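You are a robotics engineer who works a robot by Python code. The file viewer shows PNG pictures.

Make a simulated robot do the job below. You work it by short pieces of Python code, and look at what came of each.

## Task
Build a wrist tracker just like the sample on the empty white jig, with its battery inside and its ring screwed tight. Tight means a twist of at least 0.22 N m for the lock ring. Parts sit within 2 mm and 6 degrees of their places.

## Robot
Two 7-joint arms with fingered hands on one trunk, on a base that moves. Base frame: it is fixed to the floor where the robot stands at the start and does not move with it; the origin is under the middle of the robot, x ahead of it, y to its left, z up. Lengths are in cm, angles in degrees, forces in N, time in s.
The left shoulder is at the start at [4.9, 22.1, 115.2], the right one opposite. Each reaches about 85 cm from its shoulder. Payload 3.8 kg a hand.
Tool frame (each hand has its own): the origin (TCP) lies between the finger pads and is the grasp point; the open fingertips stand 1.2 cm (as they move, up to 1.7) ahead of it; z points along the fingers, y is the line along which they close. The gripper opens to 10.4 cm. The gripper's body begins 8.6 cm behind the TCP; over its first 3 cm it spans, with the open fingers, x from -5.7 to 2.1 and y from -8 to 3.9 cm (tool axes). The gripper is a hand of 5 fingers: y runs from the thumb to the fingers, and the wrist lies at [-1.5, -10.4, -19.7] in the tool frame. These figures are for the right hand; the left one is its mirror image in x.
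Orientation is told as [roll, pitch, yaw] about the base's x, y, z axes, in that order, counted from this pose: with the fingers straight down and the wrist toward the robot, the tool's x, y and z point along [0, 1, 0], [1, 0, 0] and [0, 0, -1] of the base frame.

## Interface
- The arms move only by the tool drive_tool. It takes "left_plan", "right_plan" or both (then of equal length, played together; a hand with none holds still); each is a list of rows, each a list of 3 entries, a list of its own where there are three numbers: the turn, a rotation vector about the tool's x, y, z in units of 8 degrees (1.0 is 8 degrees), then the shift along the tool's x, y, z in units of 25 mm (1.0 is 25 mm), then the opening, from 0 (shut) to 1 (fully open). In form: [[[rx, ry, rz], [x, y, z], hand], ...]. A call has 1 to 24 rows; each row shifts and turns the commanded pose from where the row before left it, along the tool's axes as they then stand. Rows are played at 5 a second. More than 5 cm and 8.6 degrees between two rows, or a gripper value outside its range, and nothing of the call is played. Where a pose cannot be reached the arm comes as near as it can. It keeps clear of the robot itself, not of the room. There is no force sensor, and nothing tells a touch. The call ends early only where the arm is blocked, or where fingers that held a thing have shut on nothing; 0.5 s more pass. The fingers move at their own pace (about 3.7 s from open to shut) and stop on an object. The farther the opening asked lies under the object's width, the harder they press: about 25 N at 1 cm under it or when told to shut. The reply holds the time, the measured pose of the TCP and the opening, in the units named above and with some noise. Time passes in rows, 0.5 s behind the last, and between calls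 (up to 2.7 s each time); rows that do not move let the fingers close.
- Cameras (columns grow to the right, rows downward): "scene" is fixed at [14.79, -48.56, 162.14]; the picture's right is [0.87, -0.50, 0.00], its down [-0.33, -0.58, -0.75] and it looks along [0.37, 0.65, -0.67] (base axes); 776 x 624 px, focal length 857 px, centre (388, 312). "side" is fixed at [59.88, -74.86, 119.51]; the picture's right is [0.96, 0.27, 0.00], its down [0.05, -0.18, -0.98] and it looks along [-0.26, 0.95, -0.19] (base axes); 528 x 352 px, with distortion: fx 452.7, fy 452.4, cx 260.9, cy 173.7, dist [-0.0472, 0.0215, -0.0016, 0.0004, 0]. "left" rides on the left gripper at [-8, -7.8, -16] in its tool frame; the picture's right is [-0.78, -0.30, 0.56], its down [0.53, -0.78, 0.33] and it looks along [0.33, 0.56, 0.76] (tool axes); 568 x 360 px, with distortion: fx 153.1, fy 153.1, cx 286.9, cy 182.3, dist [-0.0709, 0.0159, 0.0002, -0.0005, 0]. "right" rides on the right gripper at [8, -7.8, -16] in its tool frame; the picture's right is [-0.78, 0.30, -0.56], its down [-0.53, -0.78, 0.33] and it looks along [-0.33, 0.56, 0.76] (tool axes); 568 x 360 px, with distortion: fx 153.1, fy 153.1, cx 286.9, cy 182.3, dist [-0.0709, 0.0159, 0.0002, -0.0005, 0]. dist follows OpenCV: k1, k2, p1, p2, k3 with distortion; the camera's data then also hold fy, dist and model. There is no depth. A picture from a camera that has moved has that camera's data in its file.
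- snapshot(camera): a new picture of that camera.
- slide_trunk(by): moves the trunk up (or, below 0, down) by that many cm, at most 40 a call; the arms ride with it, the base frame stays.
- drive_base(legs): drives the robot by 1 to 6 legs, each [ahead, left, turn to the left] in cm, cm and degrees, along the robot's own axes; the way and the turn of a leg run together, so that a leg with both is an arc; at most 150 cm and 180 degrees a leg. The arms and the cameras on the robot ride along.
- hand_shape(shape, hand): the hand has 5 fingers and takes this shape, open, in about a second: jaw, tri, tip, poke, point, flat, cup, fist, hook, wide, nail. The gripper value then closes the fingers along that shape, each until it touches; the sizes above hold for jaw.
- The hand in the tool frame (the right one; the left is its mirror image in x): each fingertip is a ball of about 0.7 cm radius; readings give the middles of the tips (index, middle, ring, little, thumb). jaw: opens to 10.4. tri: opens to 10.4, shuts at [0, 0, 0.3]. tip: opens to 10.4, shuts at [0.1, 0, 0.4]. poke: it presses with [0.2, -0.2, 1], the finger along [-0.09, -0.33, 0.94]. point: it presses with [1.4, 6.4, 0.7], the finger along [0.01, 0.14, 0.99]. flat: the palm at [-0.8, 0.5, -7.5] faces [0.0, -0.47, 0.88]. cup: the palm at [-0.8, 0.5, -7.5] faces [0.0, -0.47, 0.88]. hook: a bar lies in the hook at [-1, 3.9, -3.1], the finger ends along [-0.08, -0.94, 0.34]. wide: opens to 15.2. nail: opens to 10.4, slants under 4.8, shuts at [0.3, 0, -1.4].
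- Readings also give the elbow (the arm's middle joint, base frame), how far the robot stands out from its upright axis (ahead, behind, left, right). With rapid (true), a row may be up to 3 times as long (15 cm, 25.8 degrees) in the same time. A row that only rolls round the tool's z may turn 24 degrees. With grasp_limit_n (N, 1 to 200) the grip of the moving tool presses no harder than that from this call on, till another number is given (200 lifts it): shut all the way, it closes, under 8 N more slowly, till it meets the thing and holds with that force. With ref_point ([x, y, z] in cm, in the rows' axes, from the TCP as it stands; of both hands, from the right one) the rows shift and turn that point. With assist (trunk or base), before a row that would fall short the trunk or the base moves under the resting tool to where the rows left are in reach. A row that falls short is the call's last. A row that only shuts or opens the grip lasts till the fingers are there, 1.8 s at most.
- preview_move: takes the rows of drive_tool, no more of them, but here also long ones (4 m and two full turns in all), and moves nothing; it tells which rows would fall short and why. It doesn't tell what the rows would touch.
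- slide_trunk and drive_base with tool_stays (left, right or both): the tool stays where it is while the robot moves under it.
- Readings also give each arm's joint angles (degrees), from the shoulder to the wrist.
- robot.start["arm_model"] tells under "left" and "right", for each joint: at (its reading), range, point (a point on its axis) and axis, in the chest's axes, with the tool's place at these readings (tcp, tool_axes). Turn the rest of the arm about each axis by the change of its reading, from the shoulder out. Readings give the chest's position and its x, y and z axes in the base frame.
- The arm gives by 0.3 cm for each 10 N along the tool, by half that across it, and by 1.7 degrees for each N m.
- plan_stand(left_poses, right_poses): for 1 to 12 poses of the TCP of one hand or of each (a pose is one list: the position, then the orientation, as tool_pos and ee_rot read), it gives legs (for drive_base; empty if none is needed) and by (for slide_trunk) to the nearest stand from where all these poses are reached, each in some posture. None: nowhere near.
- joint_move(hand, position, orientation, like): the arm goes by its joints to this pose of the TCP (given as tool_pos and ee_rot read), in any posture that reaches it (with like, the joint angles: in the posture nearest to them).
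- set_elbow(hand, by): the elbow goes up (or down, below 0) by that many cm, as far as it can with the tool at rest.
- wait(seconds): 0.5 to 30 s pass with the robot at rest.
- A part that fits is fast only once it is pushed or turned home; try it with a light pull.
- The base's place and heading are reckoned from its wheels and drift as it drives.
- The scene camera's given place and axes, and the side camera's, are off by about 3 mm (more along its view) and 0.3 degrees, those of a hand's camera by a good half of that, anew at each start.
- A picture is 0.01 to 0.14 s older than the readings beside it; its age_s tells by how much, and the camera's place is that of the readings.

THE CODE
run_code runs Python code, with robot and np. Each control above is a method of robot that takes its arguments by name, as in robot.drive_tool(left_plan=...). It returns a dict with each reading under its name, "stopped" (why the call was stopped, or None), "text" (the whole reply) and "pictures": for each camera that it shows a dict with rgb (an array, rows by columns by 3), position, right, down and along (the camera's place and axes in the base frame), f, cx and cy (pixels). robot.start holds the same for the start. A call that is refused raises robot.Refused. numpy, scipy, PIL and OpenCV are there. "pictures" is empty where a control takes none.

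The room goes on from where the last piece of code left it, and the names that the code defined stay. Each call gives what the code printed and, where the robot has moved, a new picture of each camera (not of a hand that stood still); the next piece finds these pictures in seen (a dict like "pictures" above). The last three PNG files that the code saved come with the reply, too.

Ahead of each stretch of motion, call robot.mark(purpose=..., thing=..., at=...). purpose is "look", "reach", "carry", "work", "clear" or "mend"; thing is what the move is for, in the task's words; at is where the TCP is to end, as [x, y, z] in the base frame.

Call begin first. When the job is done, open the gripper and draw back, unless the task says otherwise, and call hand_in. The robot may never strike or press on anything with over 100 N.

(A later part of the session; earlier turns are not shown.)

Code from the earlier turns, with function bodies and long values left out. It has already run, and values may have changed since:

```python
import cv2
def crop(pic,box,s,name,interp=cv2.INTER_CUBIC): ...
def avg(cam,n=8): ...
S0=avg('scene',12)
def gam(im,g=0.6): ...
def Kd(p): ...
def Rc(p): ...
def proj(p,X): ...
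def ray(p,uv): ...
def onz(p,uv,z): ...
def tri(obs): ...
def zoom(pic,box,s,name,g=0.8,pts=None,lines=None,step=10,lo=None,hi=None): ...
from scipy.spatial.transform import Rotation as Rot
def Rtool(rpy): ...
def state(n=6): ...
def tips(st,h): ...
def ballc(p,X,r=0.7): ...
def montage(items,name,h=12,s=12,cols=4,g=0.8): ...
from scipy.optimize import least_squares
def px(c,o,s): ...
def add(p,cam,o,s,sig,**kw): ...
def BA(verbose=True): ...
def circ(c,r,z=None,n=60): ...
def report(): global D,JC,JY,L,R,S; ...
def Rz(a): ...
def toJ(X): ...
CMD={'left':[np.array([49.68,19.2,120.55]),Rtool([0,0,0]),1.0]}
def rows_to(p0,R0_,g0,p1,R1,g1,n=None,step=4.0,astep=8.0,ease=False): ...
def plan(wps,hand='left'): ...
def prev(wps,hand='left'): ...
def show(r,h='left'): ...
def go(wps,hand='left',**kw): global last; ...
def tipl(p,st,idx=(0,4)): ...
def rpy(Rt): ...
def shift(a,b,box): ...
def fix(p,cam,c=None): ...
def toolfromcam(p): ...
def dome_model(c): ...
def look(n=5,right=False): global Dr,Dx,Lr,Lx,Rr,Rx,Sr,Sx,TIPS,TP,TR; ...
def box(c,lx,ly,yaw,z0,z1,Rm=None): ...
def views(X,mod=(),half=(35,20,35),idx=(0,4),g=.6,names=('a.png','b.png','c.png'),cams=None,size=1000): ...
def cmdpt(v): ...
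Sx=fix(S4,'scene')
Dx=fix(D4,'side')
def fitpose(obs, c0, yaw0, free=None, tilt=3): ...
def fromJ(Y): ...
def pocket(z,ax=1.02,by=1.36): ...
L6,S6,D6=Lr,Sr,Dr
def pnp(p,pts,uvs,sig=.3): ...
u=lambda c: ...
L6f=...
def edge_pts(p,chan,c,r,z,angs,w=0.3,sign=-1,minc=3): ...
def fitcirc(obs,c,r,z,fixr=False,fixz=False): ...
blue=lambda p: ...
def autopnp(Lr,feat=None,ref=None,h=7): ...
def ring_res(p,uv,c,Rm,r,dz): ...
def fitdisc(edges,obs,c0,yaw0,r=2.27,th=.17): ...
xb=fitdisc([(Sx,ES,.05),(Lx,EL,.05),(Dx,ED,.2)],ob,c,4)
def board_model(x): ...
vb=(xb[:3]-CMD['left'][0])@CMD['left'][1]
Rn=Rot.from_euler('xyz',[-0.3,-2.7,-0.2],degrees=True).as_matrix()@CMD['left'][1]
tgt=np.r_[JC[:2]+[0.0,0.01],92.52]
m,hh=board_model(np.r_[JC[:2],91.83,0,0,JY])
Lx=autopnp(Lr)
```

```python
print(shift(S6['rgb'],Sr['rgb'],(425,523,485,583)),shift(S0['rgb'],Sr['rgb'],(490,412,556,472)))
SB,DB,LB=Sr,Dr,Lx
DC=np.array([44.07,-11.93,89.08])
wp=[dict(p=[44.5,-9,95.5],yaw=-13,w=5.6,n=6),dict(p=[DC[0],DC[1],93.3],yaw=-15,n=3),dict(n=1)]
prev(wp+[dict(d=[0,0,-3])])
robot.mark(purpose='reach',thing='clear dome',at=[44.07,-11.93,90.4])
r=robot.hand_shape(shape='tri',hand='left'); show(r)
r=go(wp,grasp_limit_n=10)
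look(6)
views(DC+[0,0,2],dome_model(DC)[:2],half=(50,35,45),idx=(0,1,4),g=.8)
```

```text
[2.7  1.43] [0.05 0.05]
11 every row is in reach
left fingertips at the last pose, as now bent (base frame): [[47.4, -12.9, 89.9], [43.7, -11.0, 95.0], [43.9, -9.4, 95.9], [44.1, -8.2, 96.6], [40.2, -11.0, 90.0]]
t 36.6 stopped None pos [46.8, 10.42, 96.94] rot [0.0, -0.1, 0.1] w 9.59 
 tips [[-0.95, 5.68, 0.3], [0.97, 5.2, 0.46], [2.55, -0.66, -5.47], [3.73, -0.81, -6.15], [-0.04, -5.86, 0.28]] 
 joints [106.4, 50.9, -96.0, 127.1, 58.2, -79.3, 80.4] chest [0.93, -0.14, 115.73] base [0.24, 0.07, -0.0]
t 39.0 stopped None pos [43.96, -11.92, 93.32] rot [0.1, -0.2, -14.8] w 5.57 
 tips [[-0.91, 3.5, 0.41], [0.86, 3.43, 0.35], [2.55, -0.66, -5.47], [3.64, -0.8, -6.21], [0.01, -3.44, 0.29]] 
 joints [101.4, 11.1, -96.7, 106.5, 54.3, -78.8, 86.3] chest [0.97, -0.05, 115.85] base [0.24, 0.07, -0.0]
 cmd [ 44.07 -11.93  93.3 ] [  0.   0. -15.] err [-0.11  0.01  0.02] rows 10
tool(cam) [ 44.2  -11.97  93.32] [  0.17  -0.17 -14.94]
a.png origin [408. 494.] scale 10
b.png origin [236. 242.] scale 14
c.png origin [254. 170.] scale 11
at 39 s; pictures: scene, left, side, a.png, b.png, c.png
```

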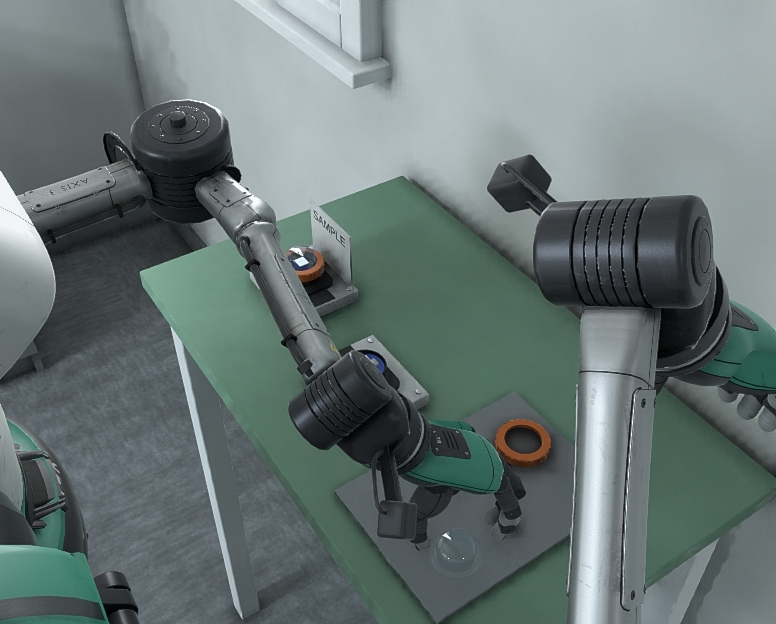

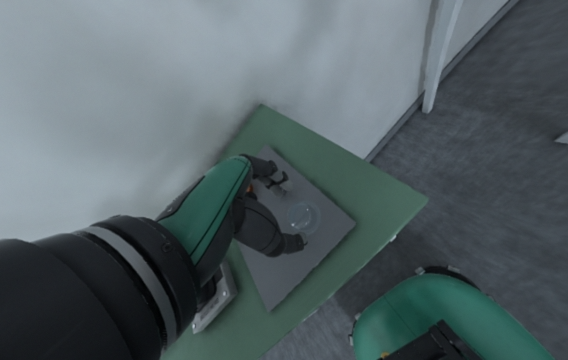

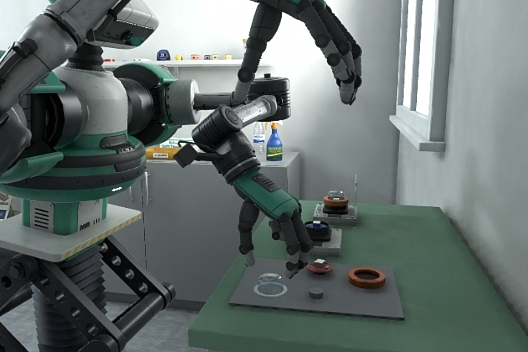

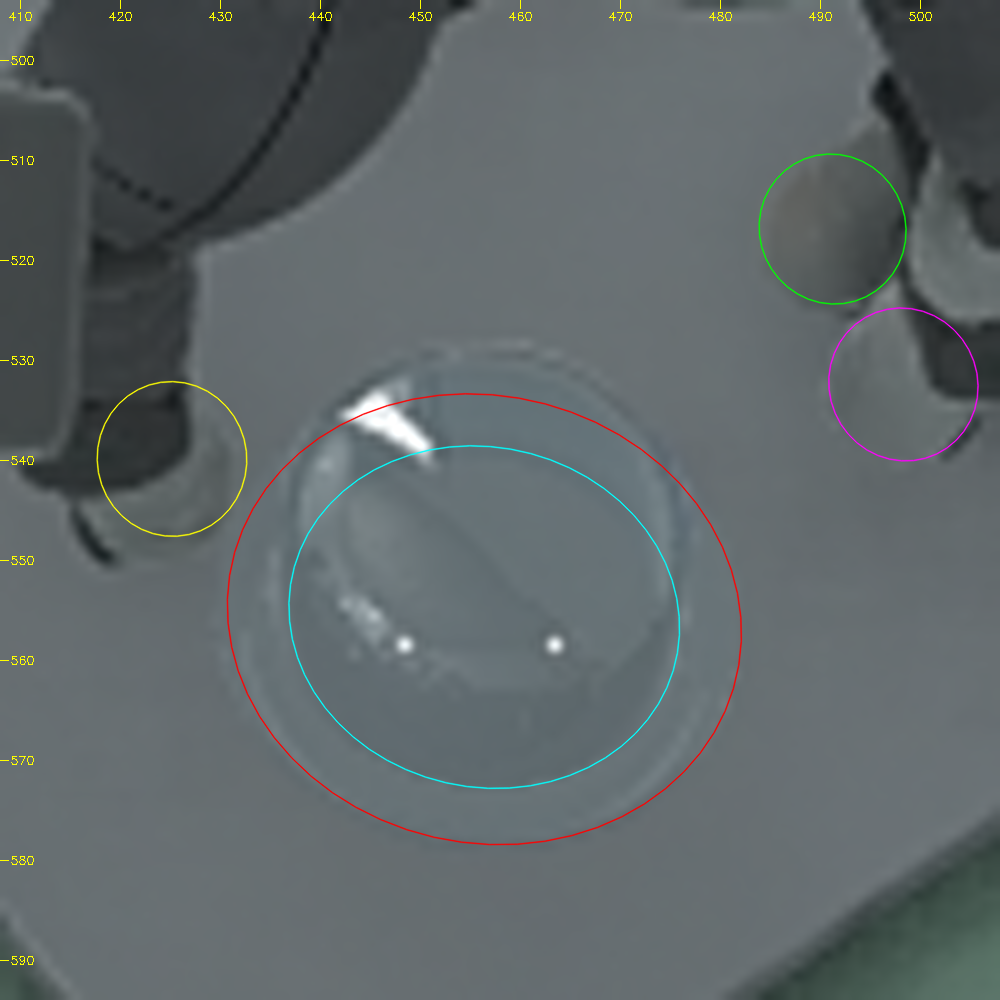

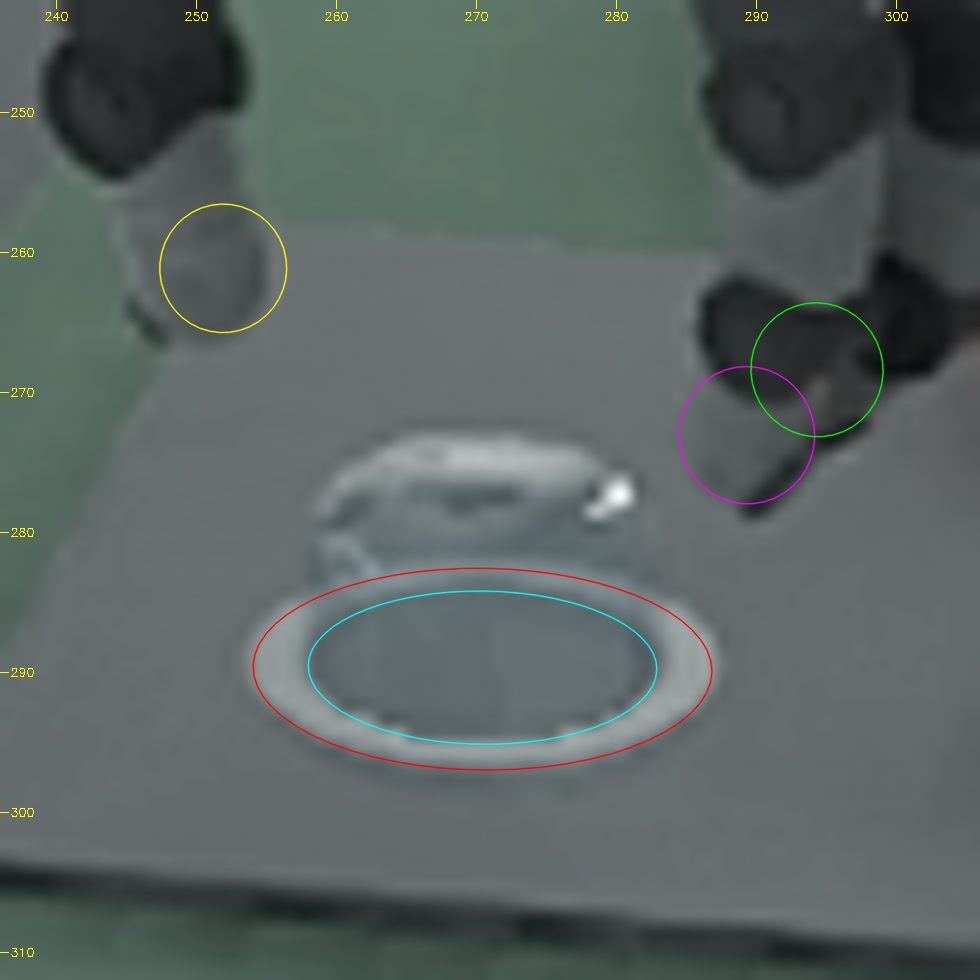

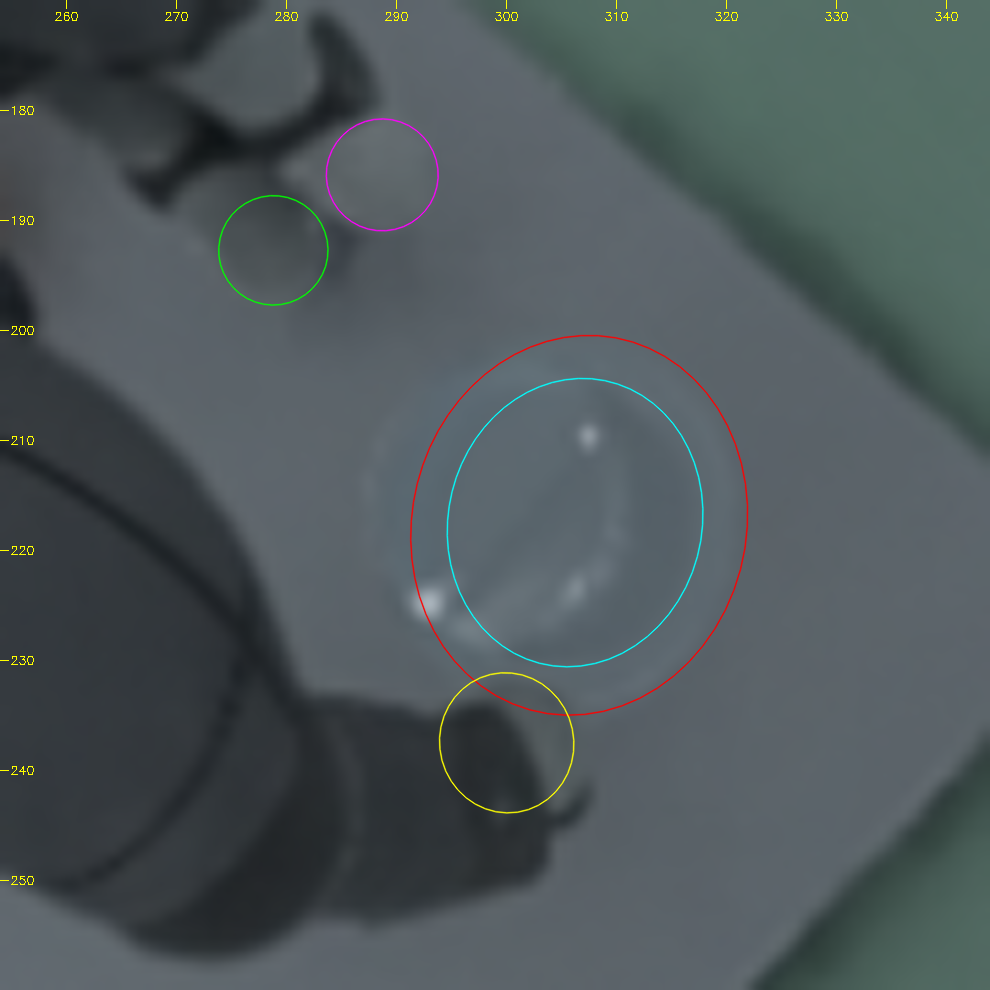

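```python
ty=CMD['left'][1][:,1]
r=go([dict(p=np.r_[DC[:2],91.0]-0.08*ty,w=5.0,n=3),dict(d=[0,0,-0.65],n=2)])
r=go([dict(w=0,n=2)],grasp_limit_n=7)
look(6)
views(DC+[0,0,1],dome_model(DC)[:2],half=(45,30,35),idx=(),g=.8)
```

```text
t 40.5 stopped None pos [43.86, -11.96, 90.39] rot [0.1, -0.2, -14.9] w 5.01 
 tips [[-0.9, 3.19, 0.41], [0.89, 3.21, 0.36], [2.55, -0.66, -5.47], [3.67, -0.77, -6.12], [0.03, -3.3, 0.36]] 
 joints [98.5, 10.7, -99.2, 106.0, 50.6, -77.2, 87.8] chest [0.97, -0.05, 115.85] base [0.24, 0.07, -0.0]
 cmd [ 43.99 -11.91  90.35] [  0.   0. -15.] err [-0.13 -0.05  0.04] rows 5
t 42.2 stopped None pos [43.86, -11.96, 90.38] rot [0.1, -0.2, -14.8] w 3.25 
 tips [[-0.83, 2.2, 0.42], [1.0, 2.32, 0.42], [2.49, -0.71, -6.05], [3.59, -0.81, -6.63], [-0.11, -2.55, 0.3]] 
 joints [98.5, 10.7, -99.2, 105.9, 50.6, -77.2, 87.8] chest [0.97, -0.05, 115.85] base [0.24, 0.07, -0.0]
 cmd [ 43.99 -11.91  90.35] [  0.   0. -15.] err [-0.13 -0.05  0.03] rows 2
tool(cam) [ 44.18 -11.93  90.31] [  0.12  -0.12 -14.88]
a.png origin [412. 505.] scale 11
b.png origin [240. 253.] scale 16
c.png origin [256. 177.] scale 14
at 42 s; pictures: scene, left, side, a.png, b.png, c.png
```

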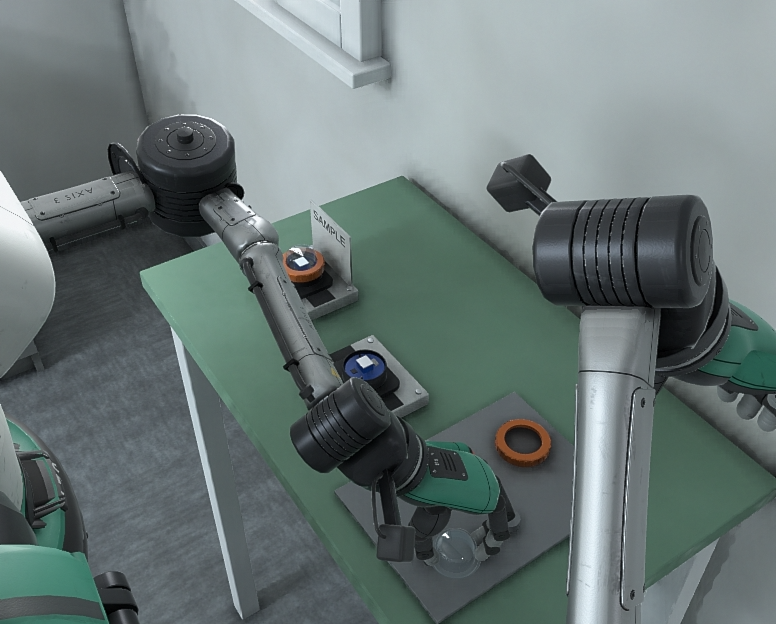

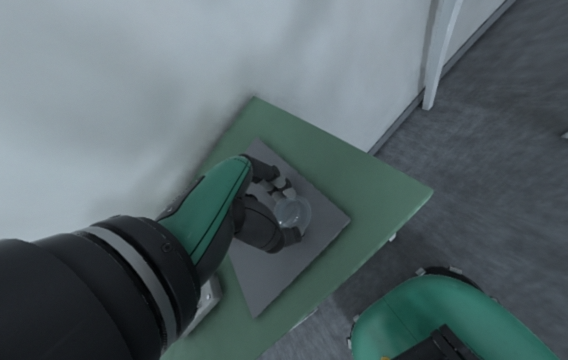

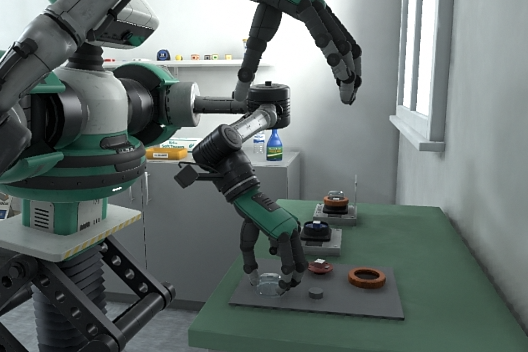

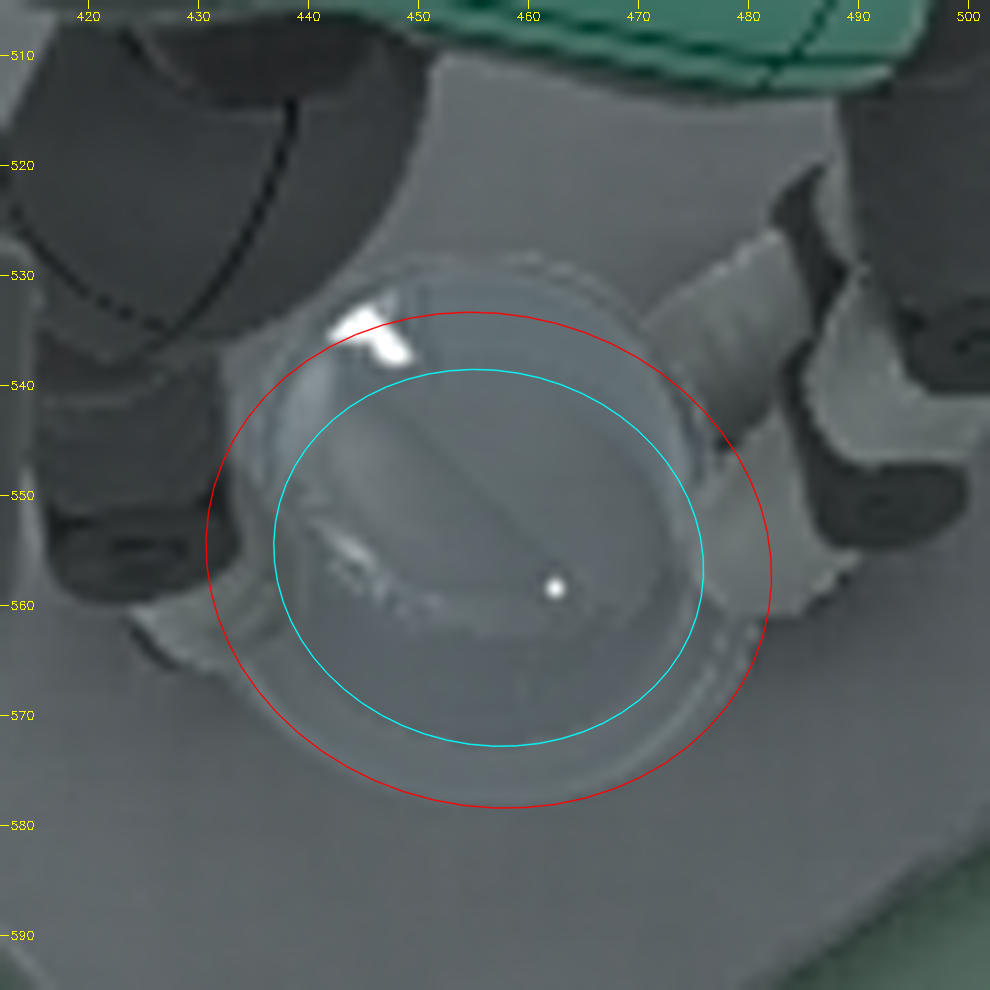

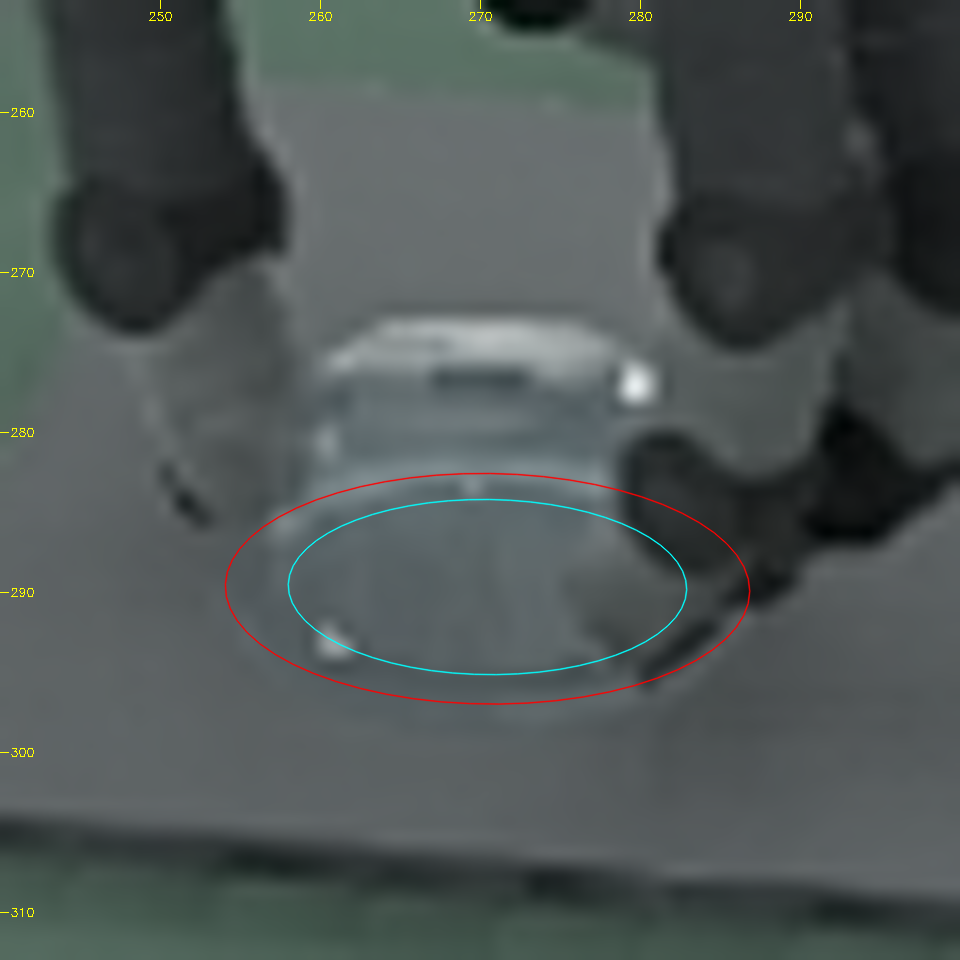

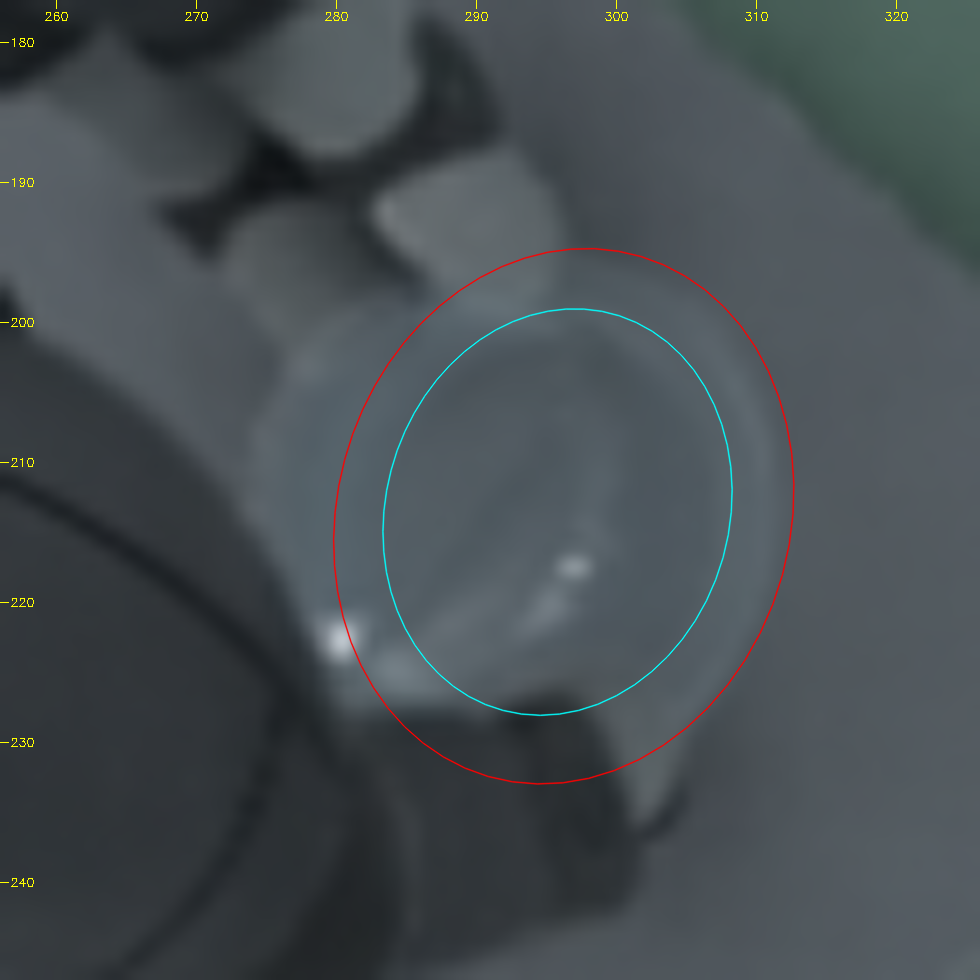

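```python
LD0=Lr
robot.mark(purpose='carry',thing='clear dome',at=[47.3,12.6,93.7])
r=go([dict(d=[0,0,1.6],n=2),dict(p=[44.5,-8.5,95.3],n=2),dict(p=[46.9,10.0,96.6],n=6),dict(p=[47.25,12.55,95.9],n=2),dict(p=[47.27,12.6,94.6],n=3),dict(n=1)])
look(8,right=True); Lx=autopnp(Lr)
c=cmdpt([0.03,0.03,1.3]); print(c)
views(c,[],half=(32,20,28),idx=(),g=.7)
```

```text
t 45.7 stopped None pos [47.11, 12.56, 94.4] rot [0.1, 0.2, -14.9] w 3.26 
 tips [[-0.83, 2.2, 0.42], [1.0, 2.32, 0.42], [2.55, -0.4, -6.61], [3.69, -0.49, -7.12], [0.05, -2.59, 0.22]] 
 joints [102.7, 59.4, -97.0, 127.2, 58.7, -65.6, 60.7] chest [0.96, -0.04, 115.86] base [0.24, 0.07, -0.0]
 cmd [47.27 12.6  94.6 ] [  0.   0. -15.] err [-0.16 -0.04 -0.2 ] rows 16
tool(cam) [47.34 12.5  94.55] [  0.2    0.23 -15.07]
features 9 pnp [ 0.03  0.05 -0.01  0.01 -0.04 -0.02] rms 0.17984901155817357
 tool by pnp [47.27 12.5  94.51] [  0.18   0.27 -15.09]
[47.31 12.62 93.3 ]
a.png origin [332. 326.] scale 15
b.png origin [297. 200.] scale 25
c.png origin [266. 185.] scale 17
at 46 s; pictures: scene, left, side, a.png, b.png, c.png
```

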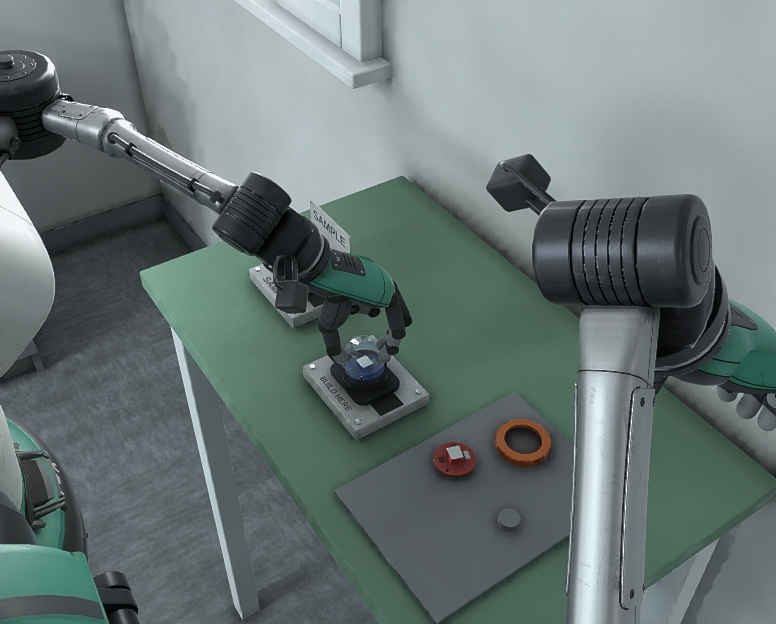

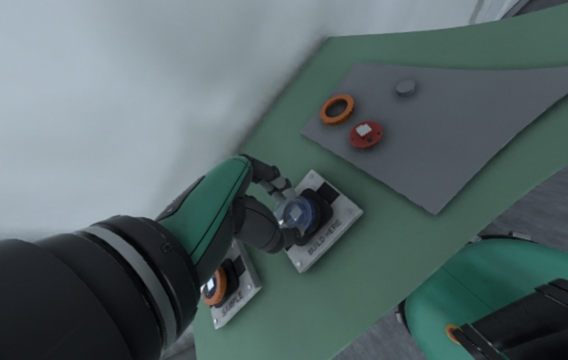

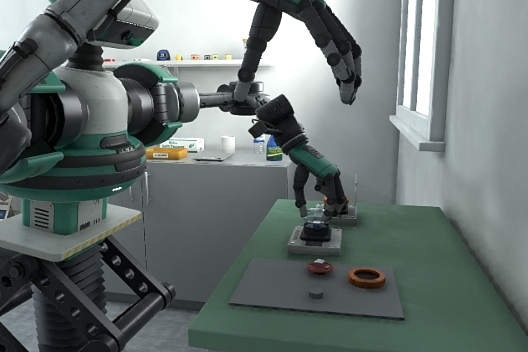

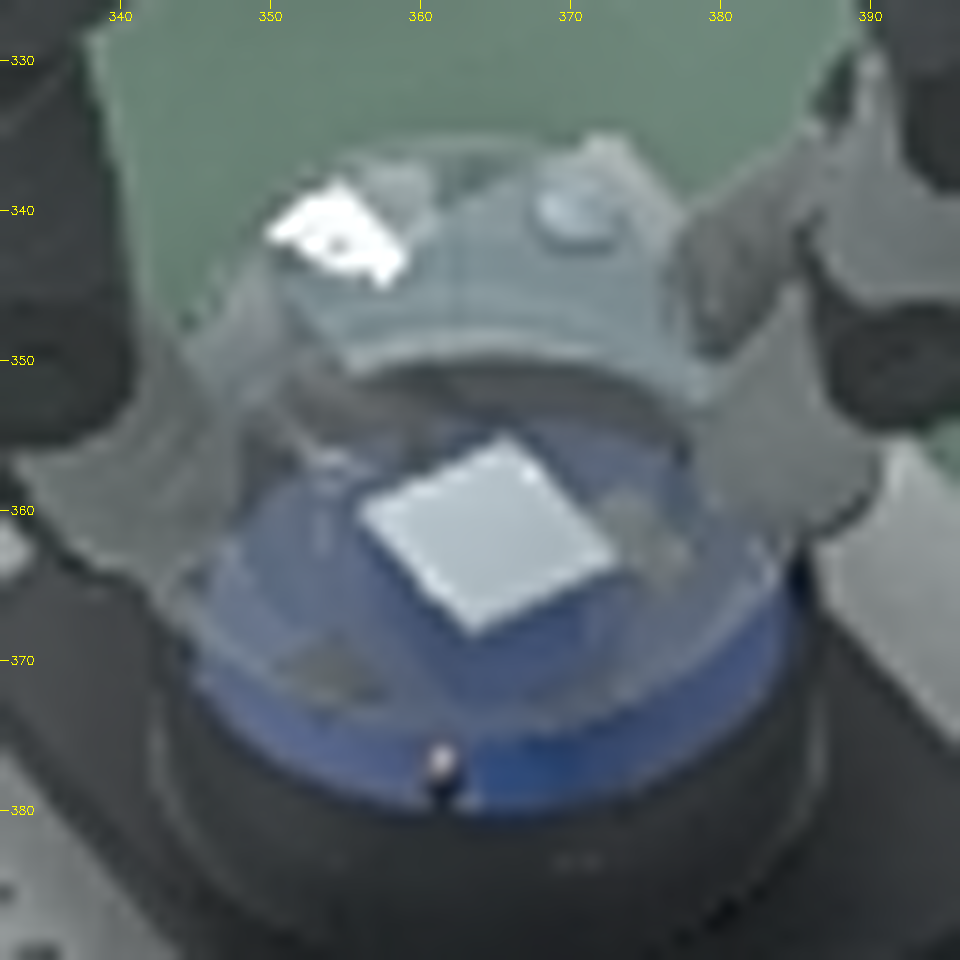

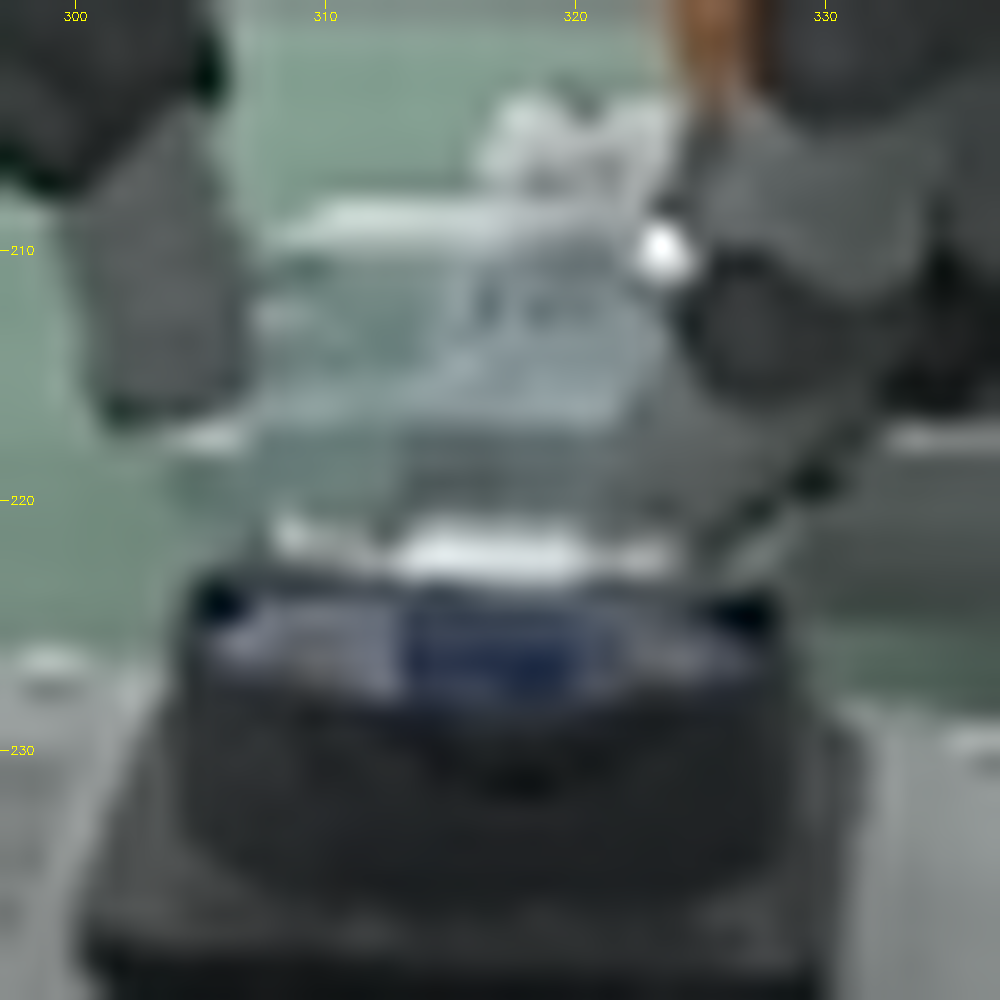

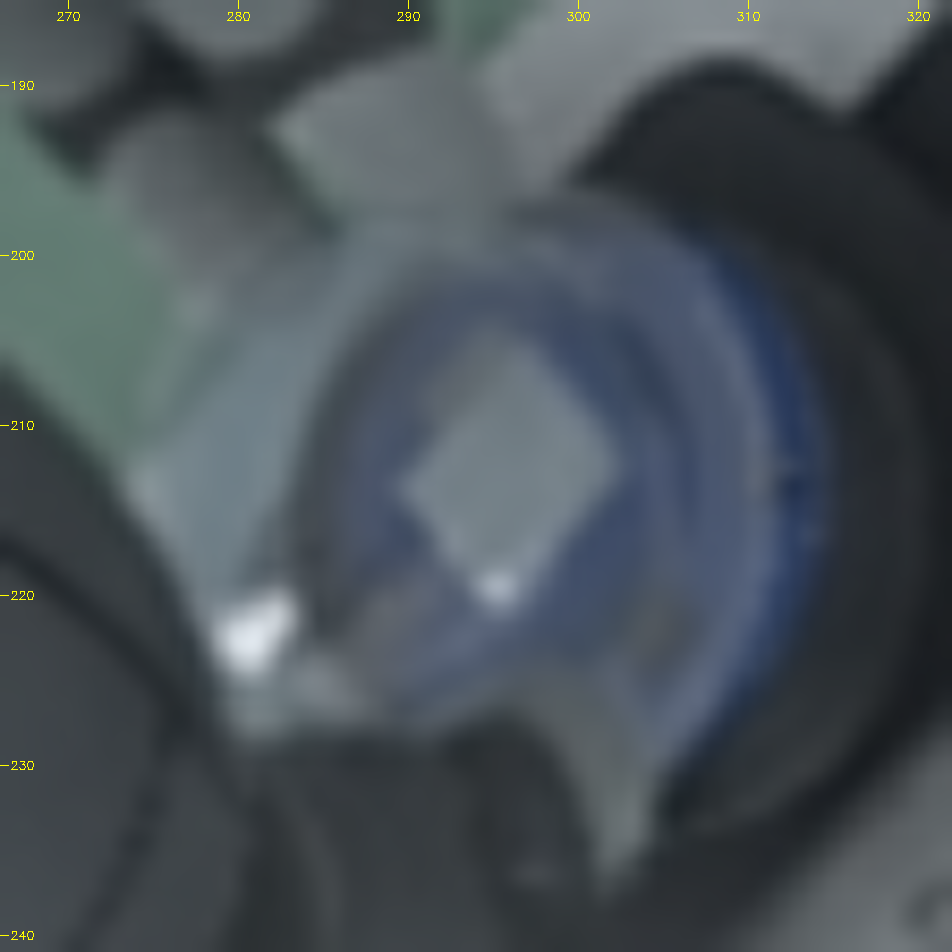

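```python
def sil_res(p,uv,x,prof):
    Rm=Rot.from_euler('xy',x[3:5],degrees=True).as_matrix()
    P3=np.vstack([circ([0,0,0],r_,z_,90) for r_,z_ in prof])@Rm.T+x[:3]
    hull=cv2.convexHull(proj(p,P3).astype(np.float32))
    return np.array([cv2.pointPolygonTest(hull,(float(a),float(b)),True) for a,b in uv]),hull[:,0]
def prof_top(H,rs,rw=1.93): return [(rw,0)]+[(rw-rs+rs*np.cos(t),H-rs+rs*np.sin(t)) for t in np.linspace(0,np.pi/2,7)]
def prof_bot(rf,rl,dl=.52): return [(rf,0),(rf,-.17),(rl,-dl)]
S6f,D6f=fix(S6,'scene'),fix(D6,'side')
calT=[(S6f,px([(380,98),(300,115),(230,155),(175,225),(450,112),(520,165),(562,245)],(420,518),10)),(D6f,px([(350,178),(280,185),(430,190),(215,228),(490,222),(182,290)],(245,260),14))]
calB=[(S6f,px([(100,370),(125,480),(220,575),(370,612),(520,575),(605,470),(622,380),(605,290)],(420,518),10)),(D6f,px([(123,408),(598,408),(360,545),(230,520),(490,523)],(245,260),14)),(L6f,px([(147,440),(500,132),(908,600),(620,910),(270,180),(800,320),(850,780)],(340,245),15))]
def f(v):
    x=np.r_[v[:3],0,0]
    return np.concatenate([sil_res(p,uv,x,prof_top(v[3],v[4]))[0] for p,uv in calT]+[sil_res(p,uv,x,prof_bot(v[5],v[6],v[2]-88.55))[0] for p,uv in calB])
s=least_squares(f,np.r_[DC,2.2,.6,2.55,2.3],diff_step=None,x_scale=1,jac=lambda v:np.array([(f(v+d)-f(v-d))/.02 for d in np.eye(7)*.01]).T); print(s.x,np.round(s.fun,1))
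PTOP,PBOT=prof_top(*s.x[3:5]),prof_bot(s.x[5],s.x[6],s.x[2]-88.55)
def fitsil(items,c0,tilt=3):
    def f(x): return np.concatenate([sil_res(p,uv,x,pr)[0]/.4 for p,uv,pr in items]+[x[3:5]/tilt])
    st_=np.array([.01,.01,.01,.2,.2])
    s=least_squares(f,np.r_[c0,0,0],jac=lambda v:np.array([(f(v+d)-f(v-d))/(2*d.sum()) for d in np.diag(st_)]).T,loss='soft_l1')
    print('fit',s.x,'sd',np.sqrt(np.diag(np.linalg.inv(s.jac.T@s.jac))),'jig',toJ(s.x[:3]),np.round(s.fun,1)); return s.x
it=[(Sx,px([(470,130),(390,142),(330,170),(550,138)],(332,326),15),PTOP),(Sx,px([(200,648),(280,700),(380,732),(500,740),(620,715),(720,660),(775,595),(150,590)],(332,326),15),PBOT),
    (Dx,px([(400,192),(330,197),(280,228),(250,330)],(297,200),25),PTOP),(Dx,px([(165,470),(800,520)],(297,200),25),PBOT),
    (Lx,px([(620,197),(700,262),(752,360),(778,480),(765,610),(715,720),(660,790)],(266,185),17),PBOT),(Lx,px([(133,440),(165,340),(130,500)],(266,185),17),PTOP)]
xd=fitsil(it,c)
for p,h,nm in zip((Sx,Dx,Lx),(32,20,28),'abc'):
    cc=proj(p,c)[0].round(); ls=[sil_res(p,[],xd,pr)[1] for pr in(PTOP,PBOT)]
    zoom(p,(cc[0]-h,cc[1]-h,cc[0]+h,cc[1]+h),500//h,nm+'.png',g=.7,lines=[np.r_[l,l[:1]] for l in ls])
```

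```text
[ 44.09 -11.82  89.06   2.12   0.71   2.57   2.13] [-0.4  0.6  0.7 -0.1 -0.7 -0.4 -0.1 -0.1 -0.3  0.2  0.2  0.6 -0.1  0.5 -0.2 -0.4  0.  -0.2  0.3  0.2 -0.3 -0.2 -0.2 -0.1  0.   0.  -0.2  0.1  0.1
 -0.7 -0.   0.4  0.5]
fit [47.24 12.79 93.35  3.26 -0.79] sd [0.03 0.04 0.04 1.59 1.73] jig [[-0.05  0.2  93.35]] [-0.3  0.2  1.  -1.  -0.1  0.2  0.2 -0.1 -0.5 -1.  -0.8 -0.5  0.8 -0.5 -0.4  0.6 -0.1  0.8 -0.5  0.2  1.3  0.6 -0.8 -2.  -3.3 -0.7 -0.8 -0.7  1.1
 -0.3]
at 46 s; pictures: a.png, b.png, c.png
```

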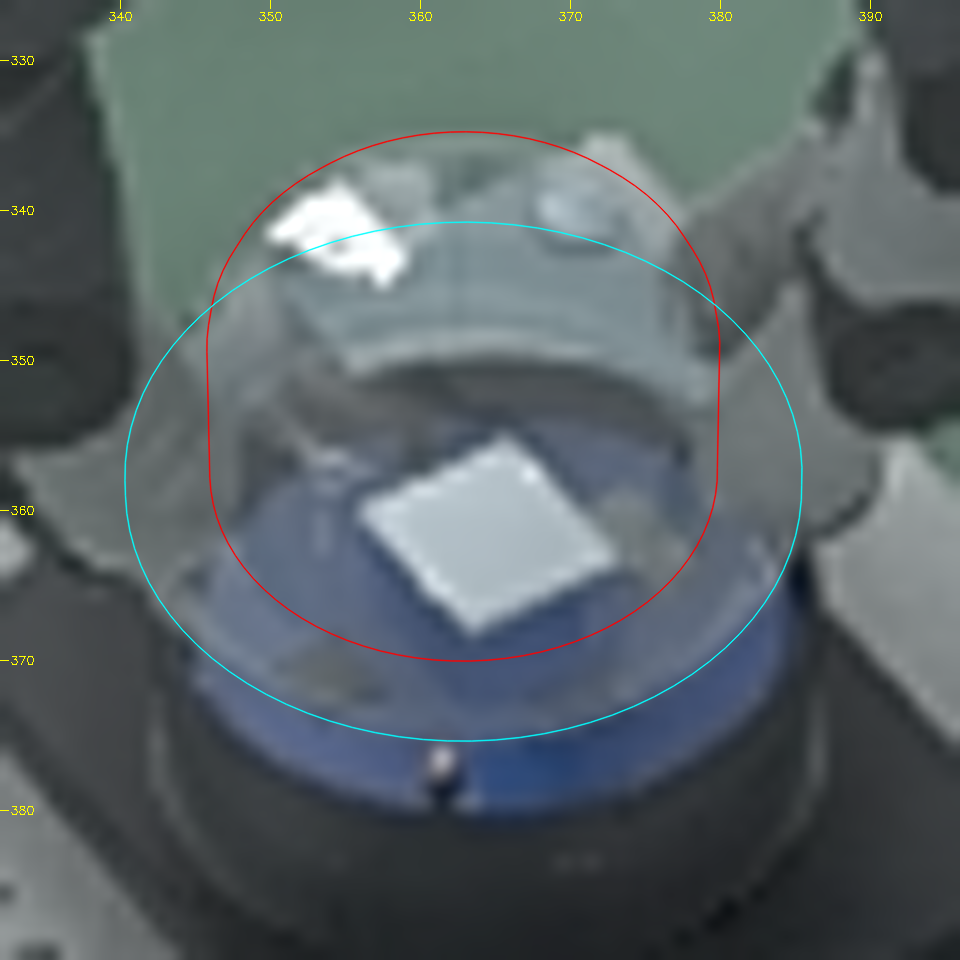

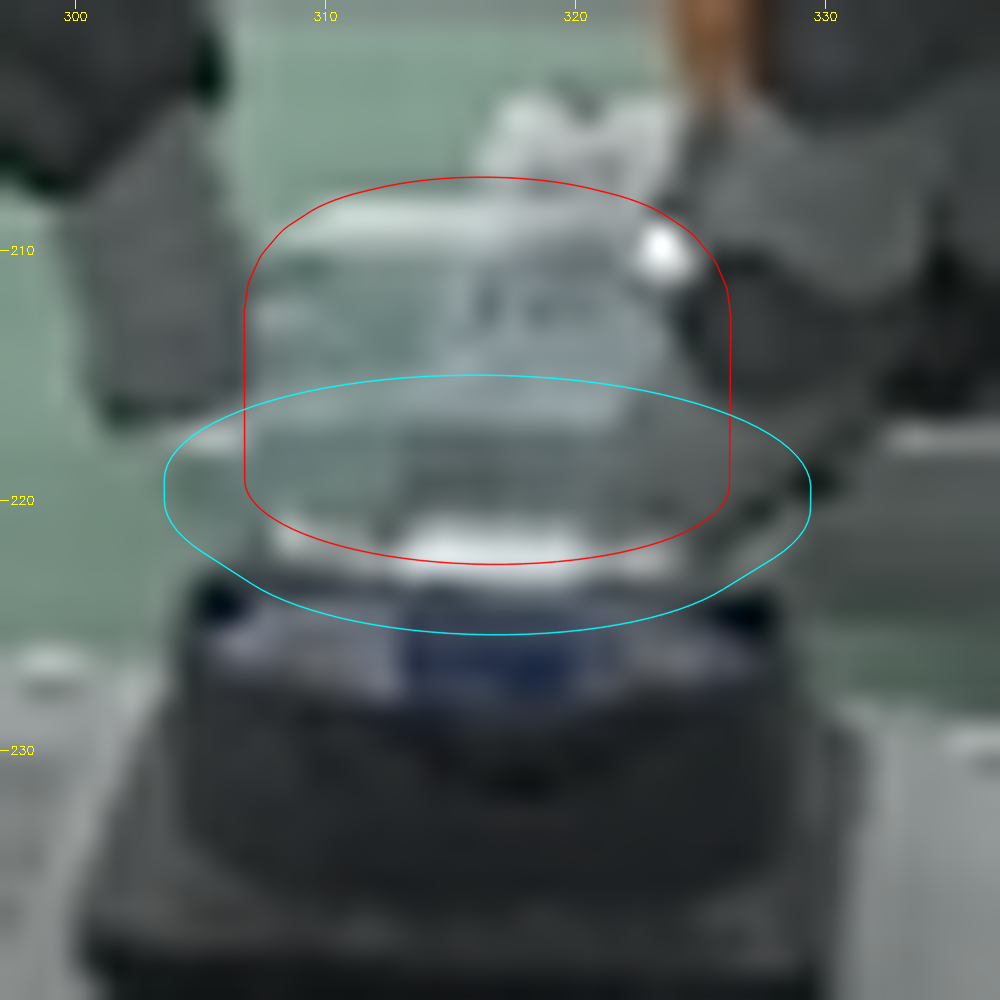

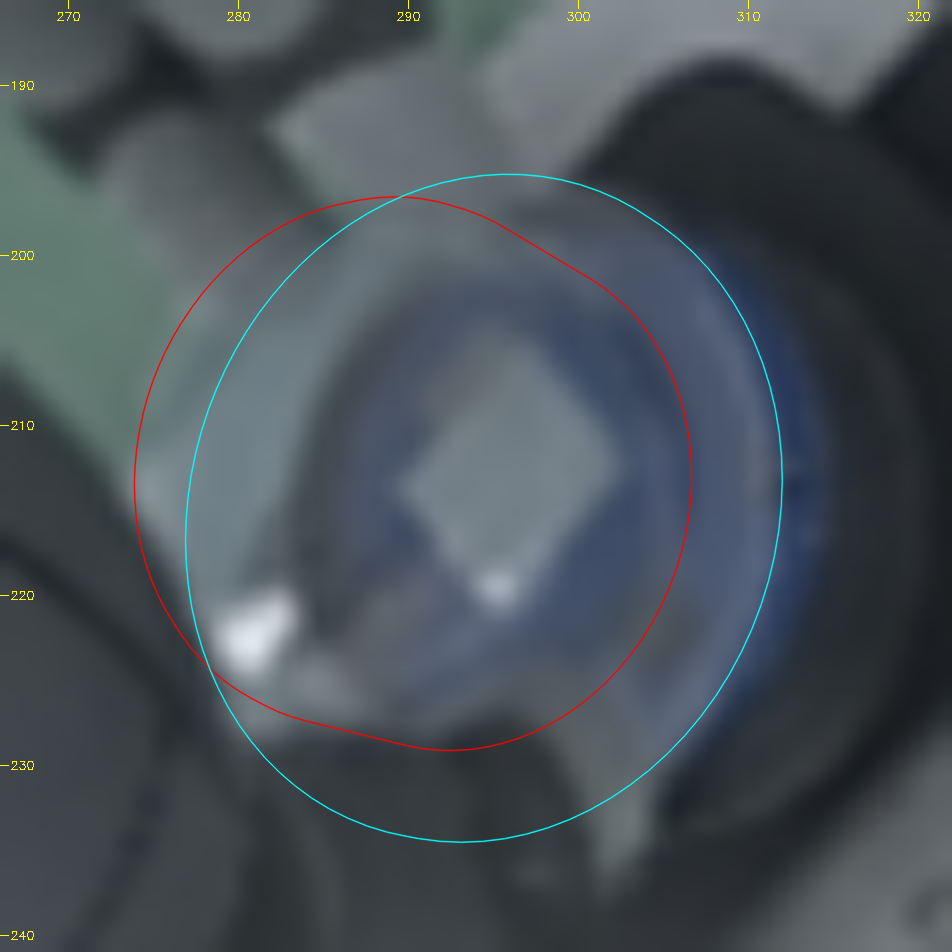

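```python
r=go([dict(d=[0.06,-0.19,-0.45],n=2),dict(n=1)])
look(8,right=True); Lx=autopnp(Lr)
def showdome(x,cams=None,hs=(32,20,28)):
    for p,h,nm in zip(cams or (Sx,Dx,Lx),hs,'abc'):
        cc=proj(p,x[:3])[0].round(); ls=[sil_res(p,[],x,pr)[1] for pr in(PTOP,PBOT)]; print(nm,cc-h,500//h)
        zoom(p,(cc[0]-h,cc[1]-h,cc[0]+h,cc[1]+h),500//h,nm+'.png',g=.7,lines=[np.r_[l,l[:1]] for l in ls])
showdome(np.r_[JC[:2],92.88,0,0])
```

```text
t 46.4 stopped None pos [47.21, 12.43, 94.07] rot [0.1, 0.2, -14.9] w 3.26 
 tips [[-0.83, 2.2, 0.42], [1.0, 2.32, 0.42], [2.55, -0.4, -6.61], [3.69, -0.49, -7.12], [0.05, -2.59, 0.22]] 
 joints [102.2, 59.0, -97.2, 126.9, 58.0, -65.4, 61.1] chest [0.97, -0.05, 115.86] base [0.24, 0.07, -0.0]
 cmd [47.33 12.41 94.15] [  0.   0. -15.] err [-0.12  0.02 -0.08] rows 3
tool(cam) [47.54 12.3  94.15] [  0.24   0.19 -14.95]
features 9 pnp [ 0.06  0.13 -0.09  0.03 -0.04 -0.05] rms 0.19300422543911355
 tool by pnp [47.36 12.34 94.13] [  0.25   0.26 -14.98]
a [332. 329.] 15
b [297. 202.] 25
c [266. 186.] 17
at 46 s; pictures: scene, left, side, a.png, b.png, c.png
```

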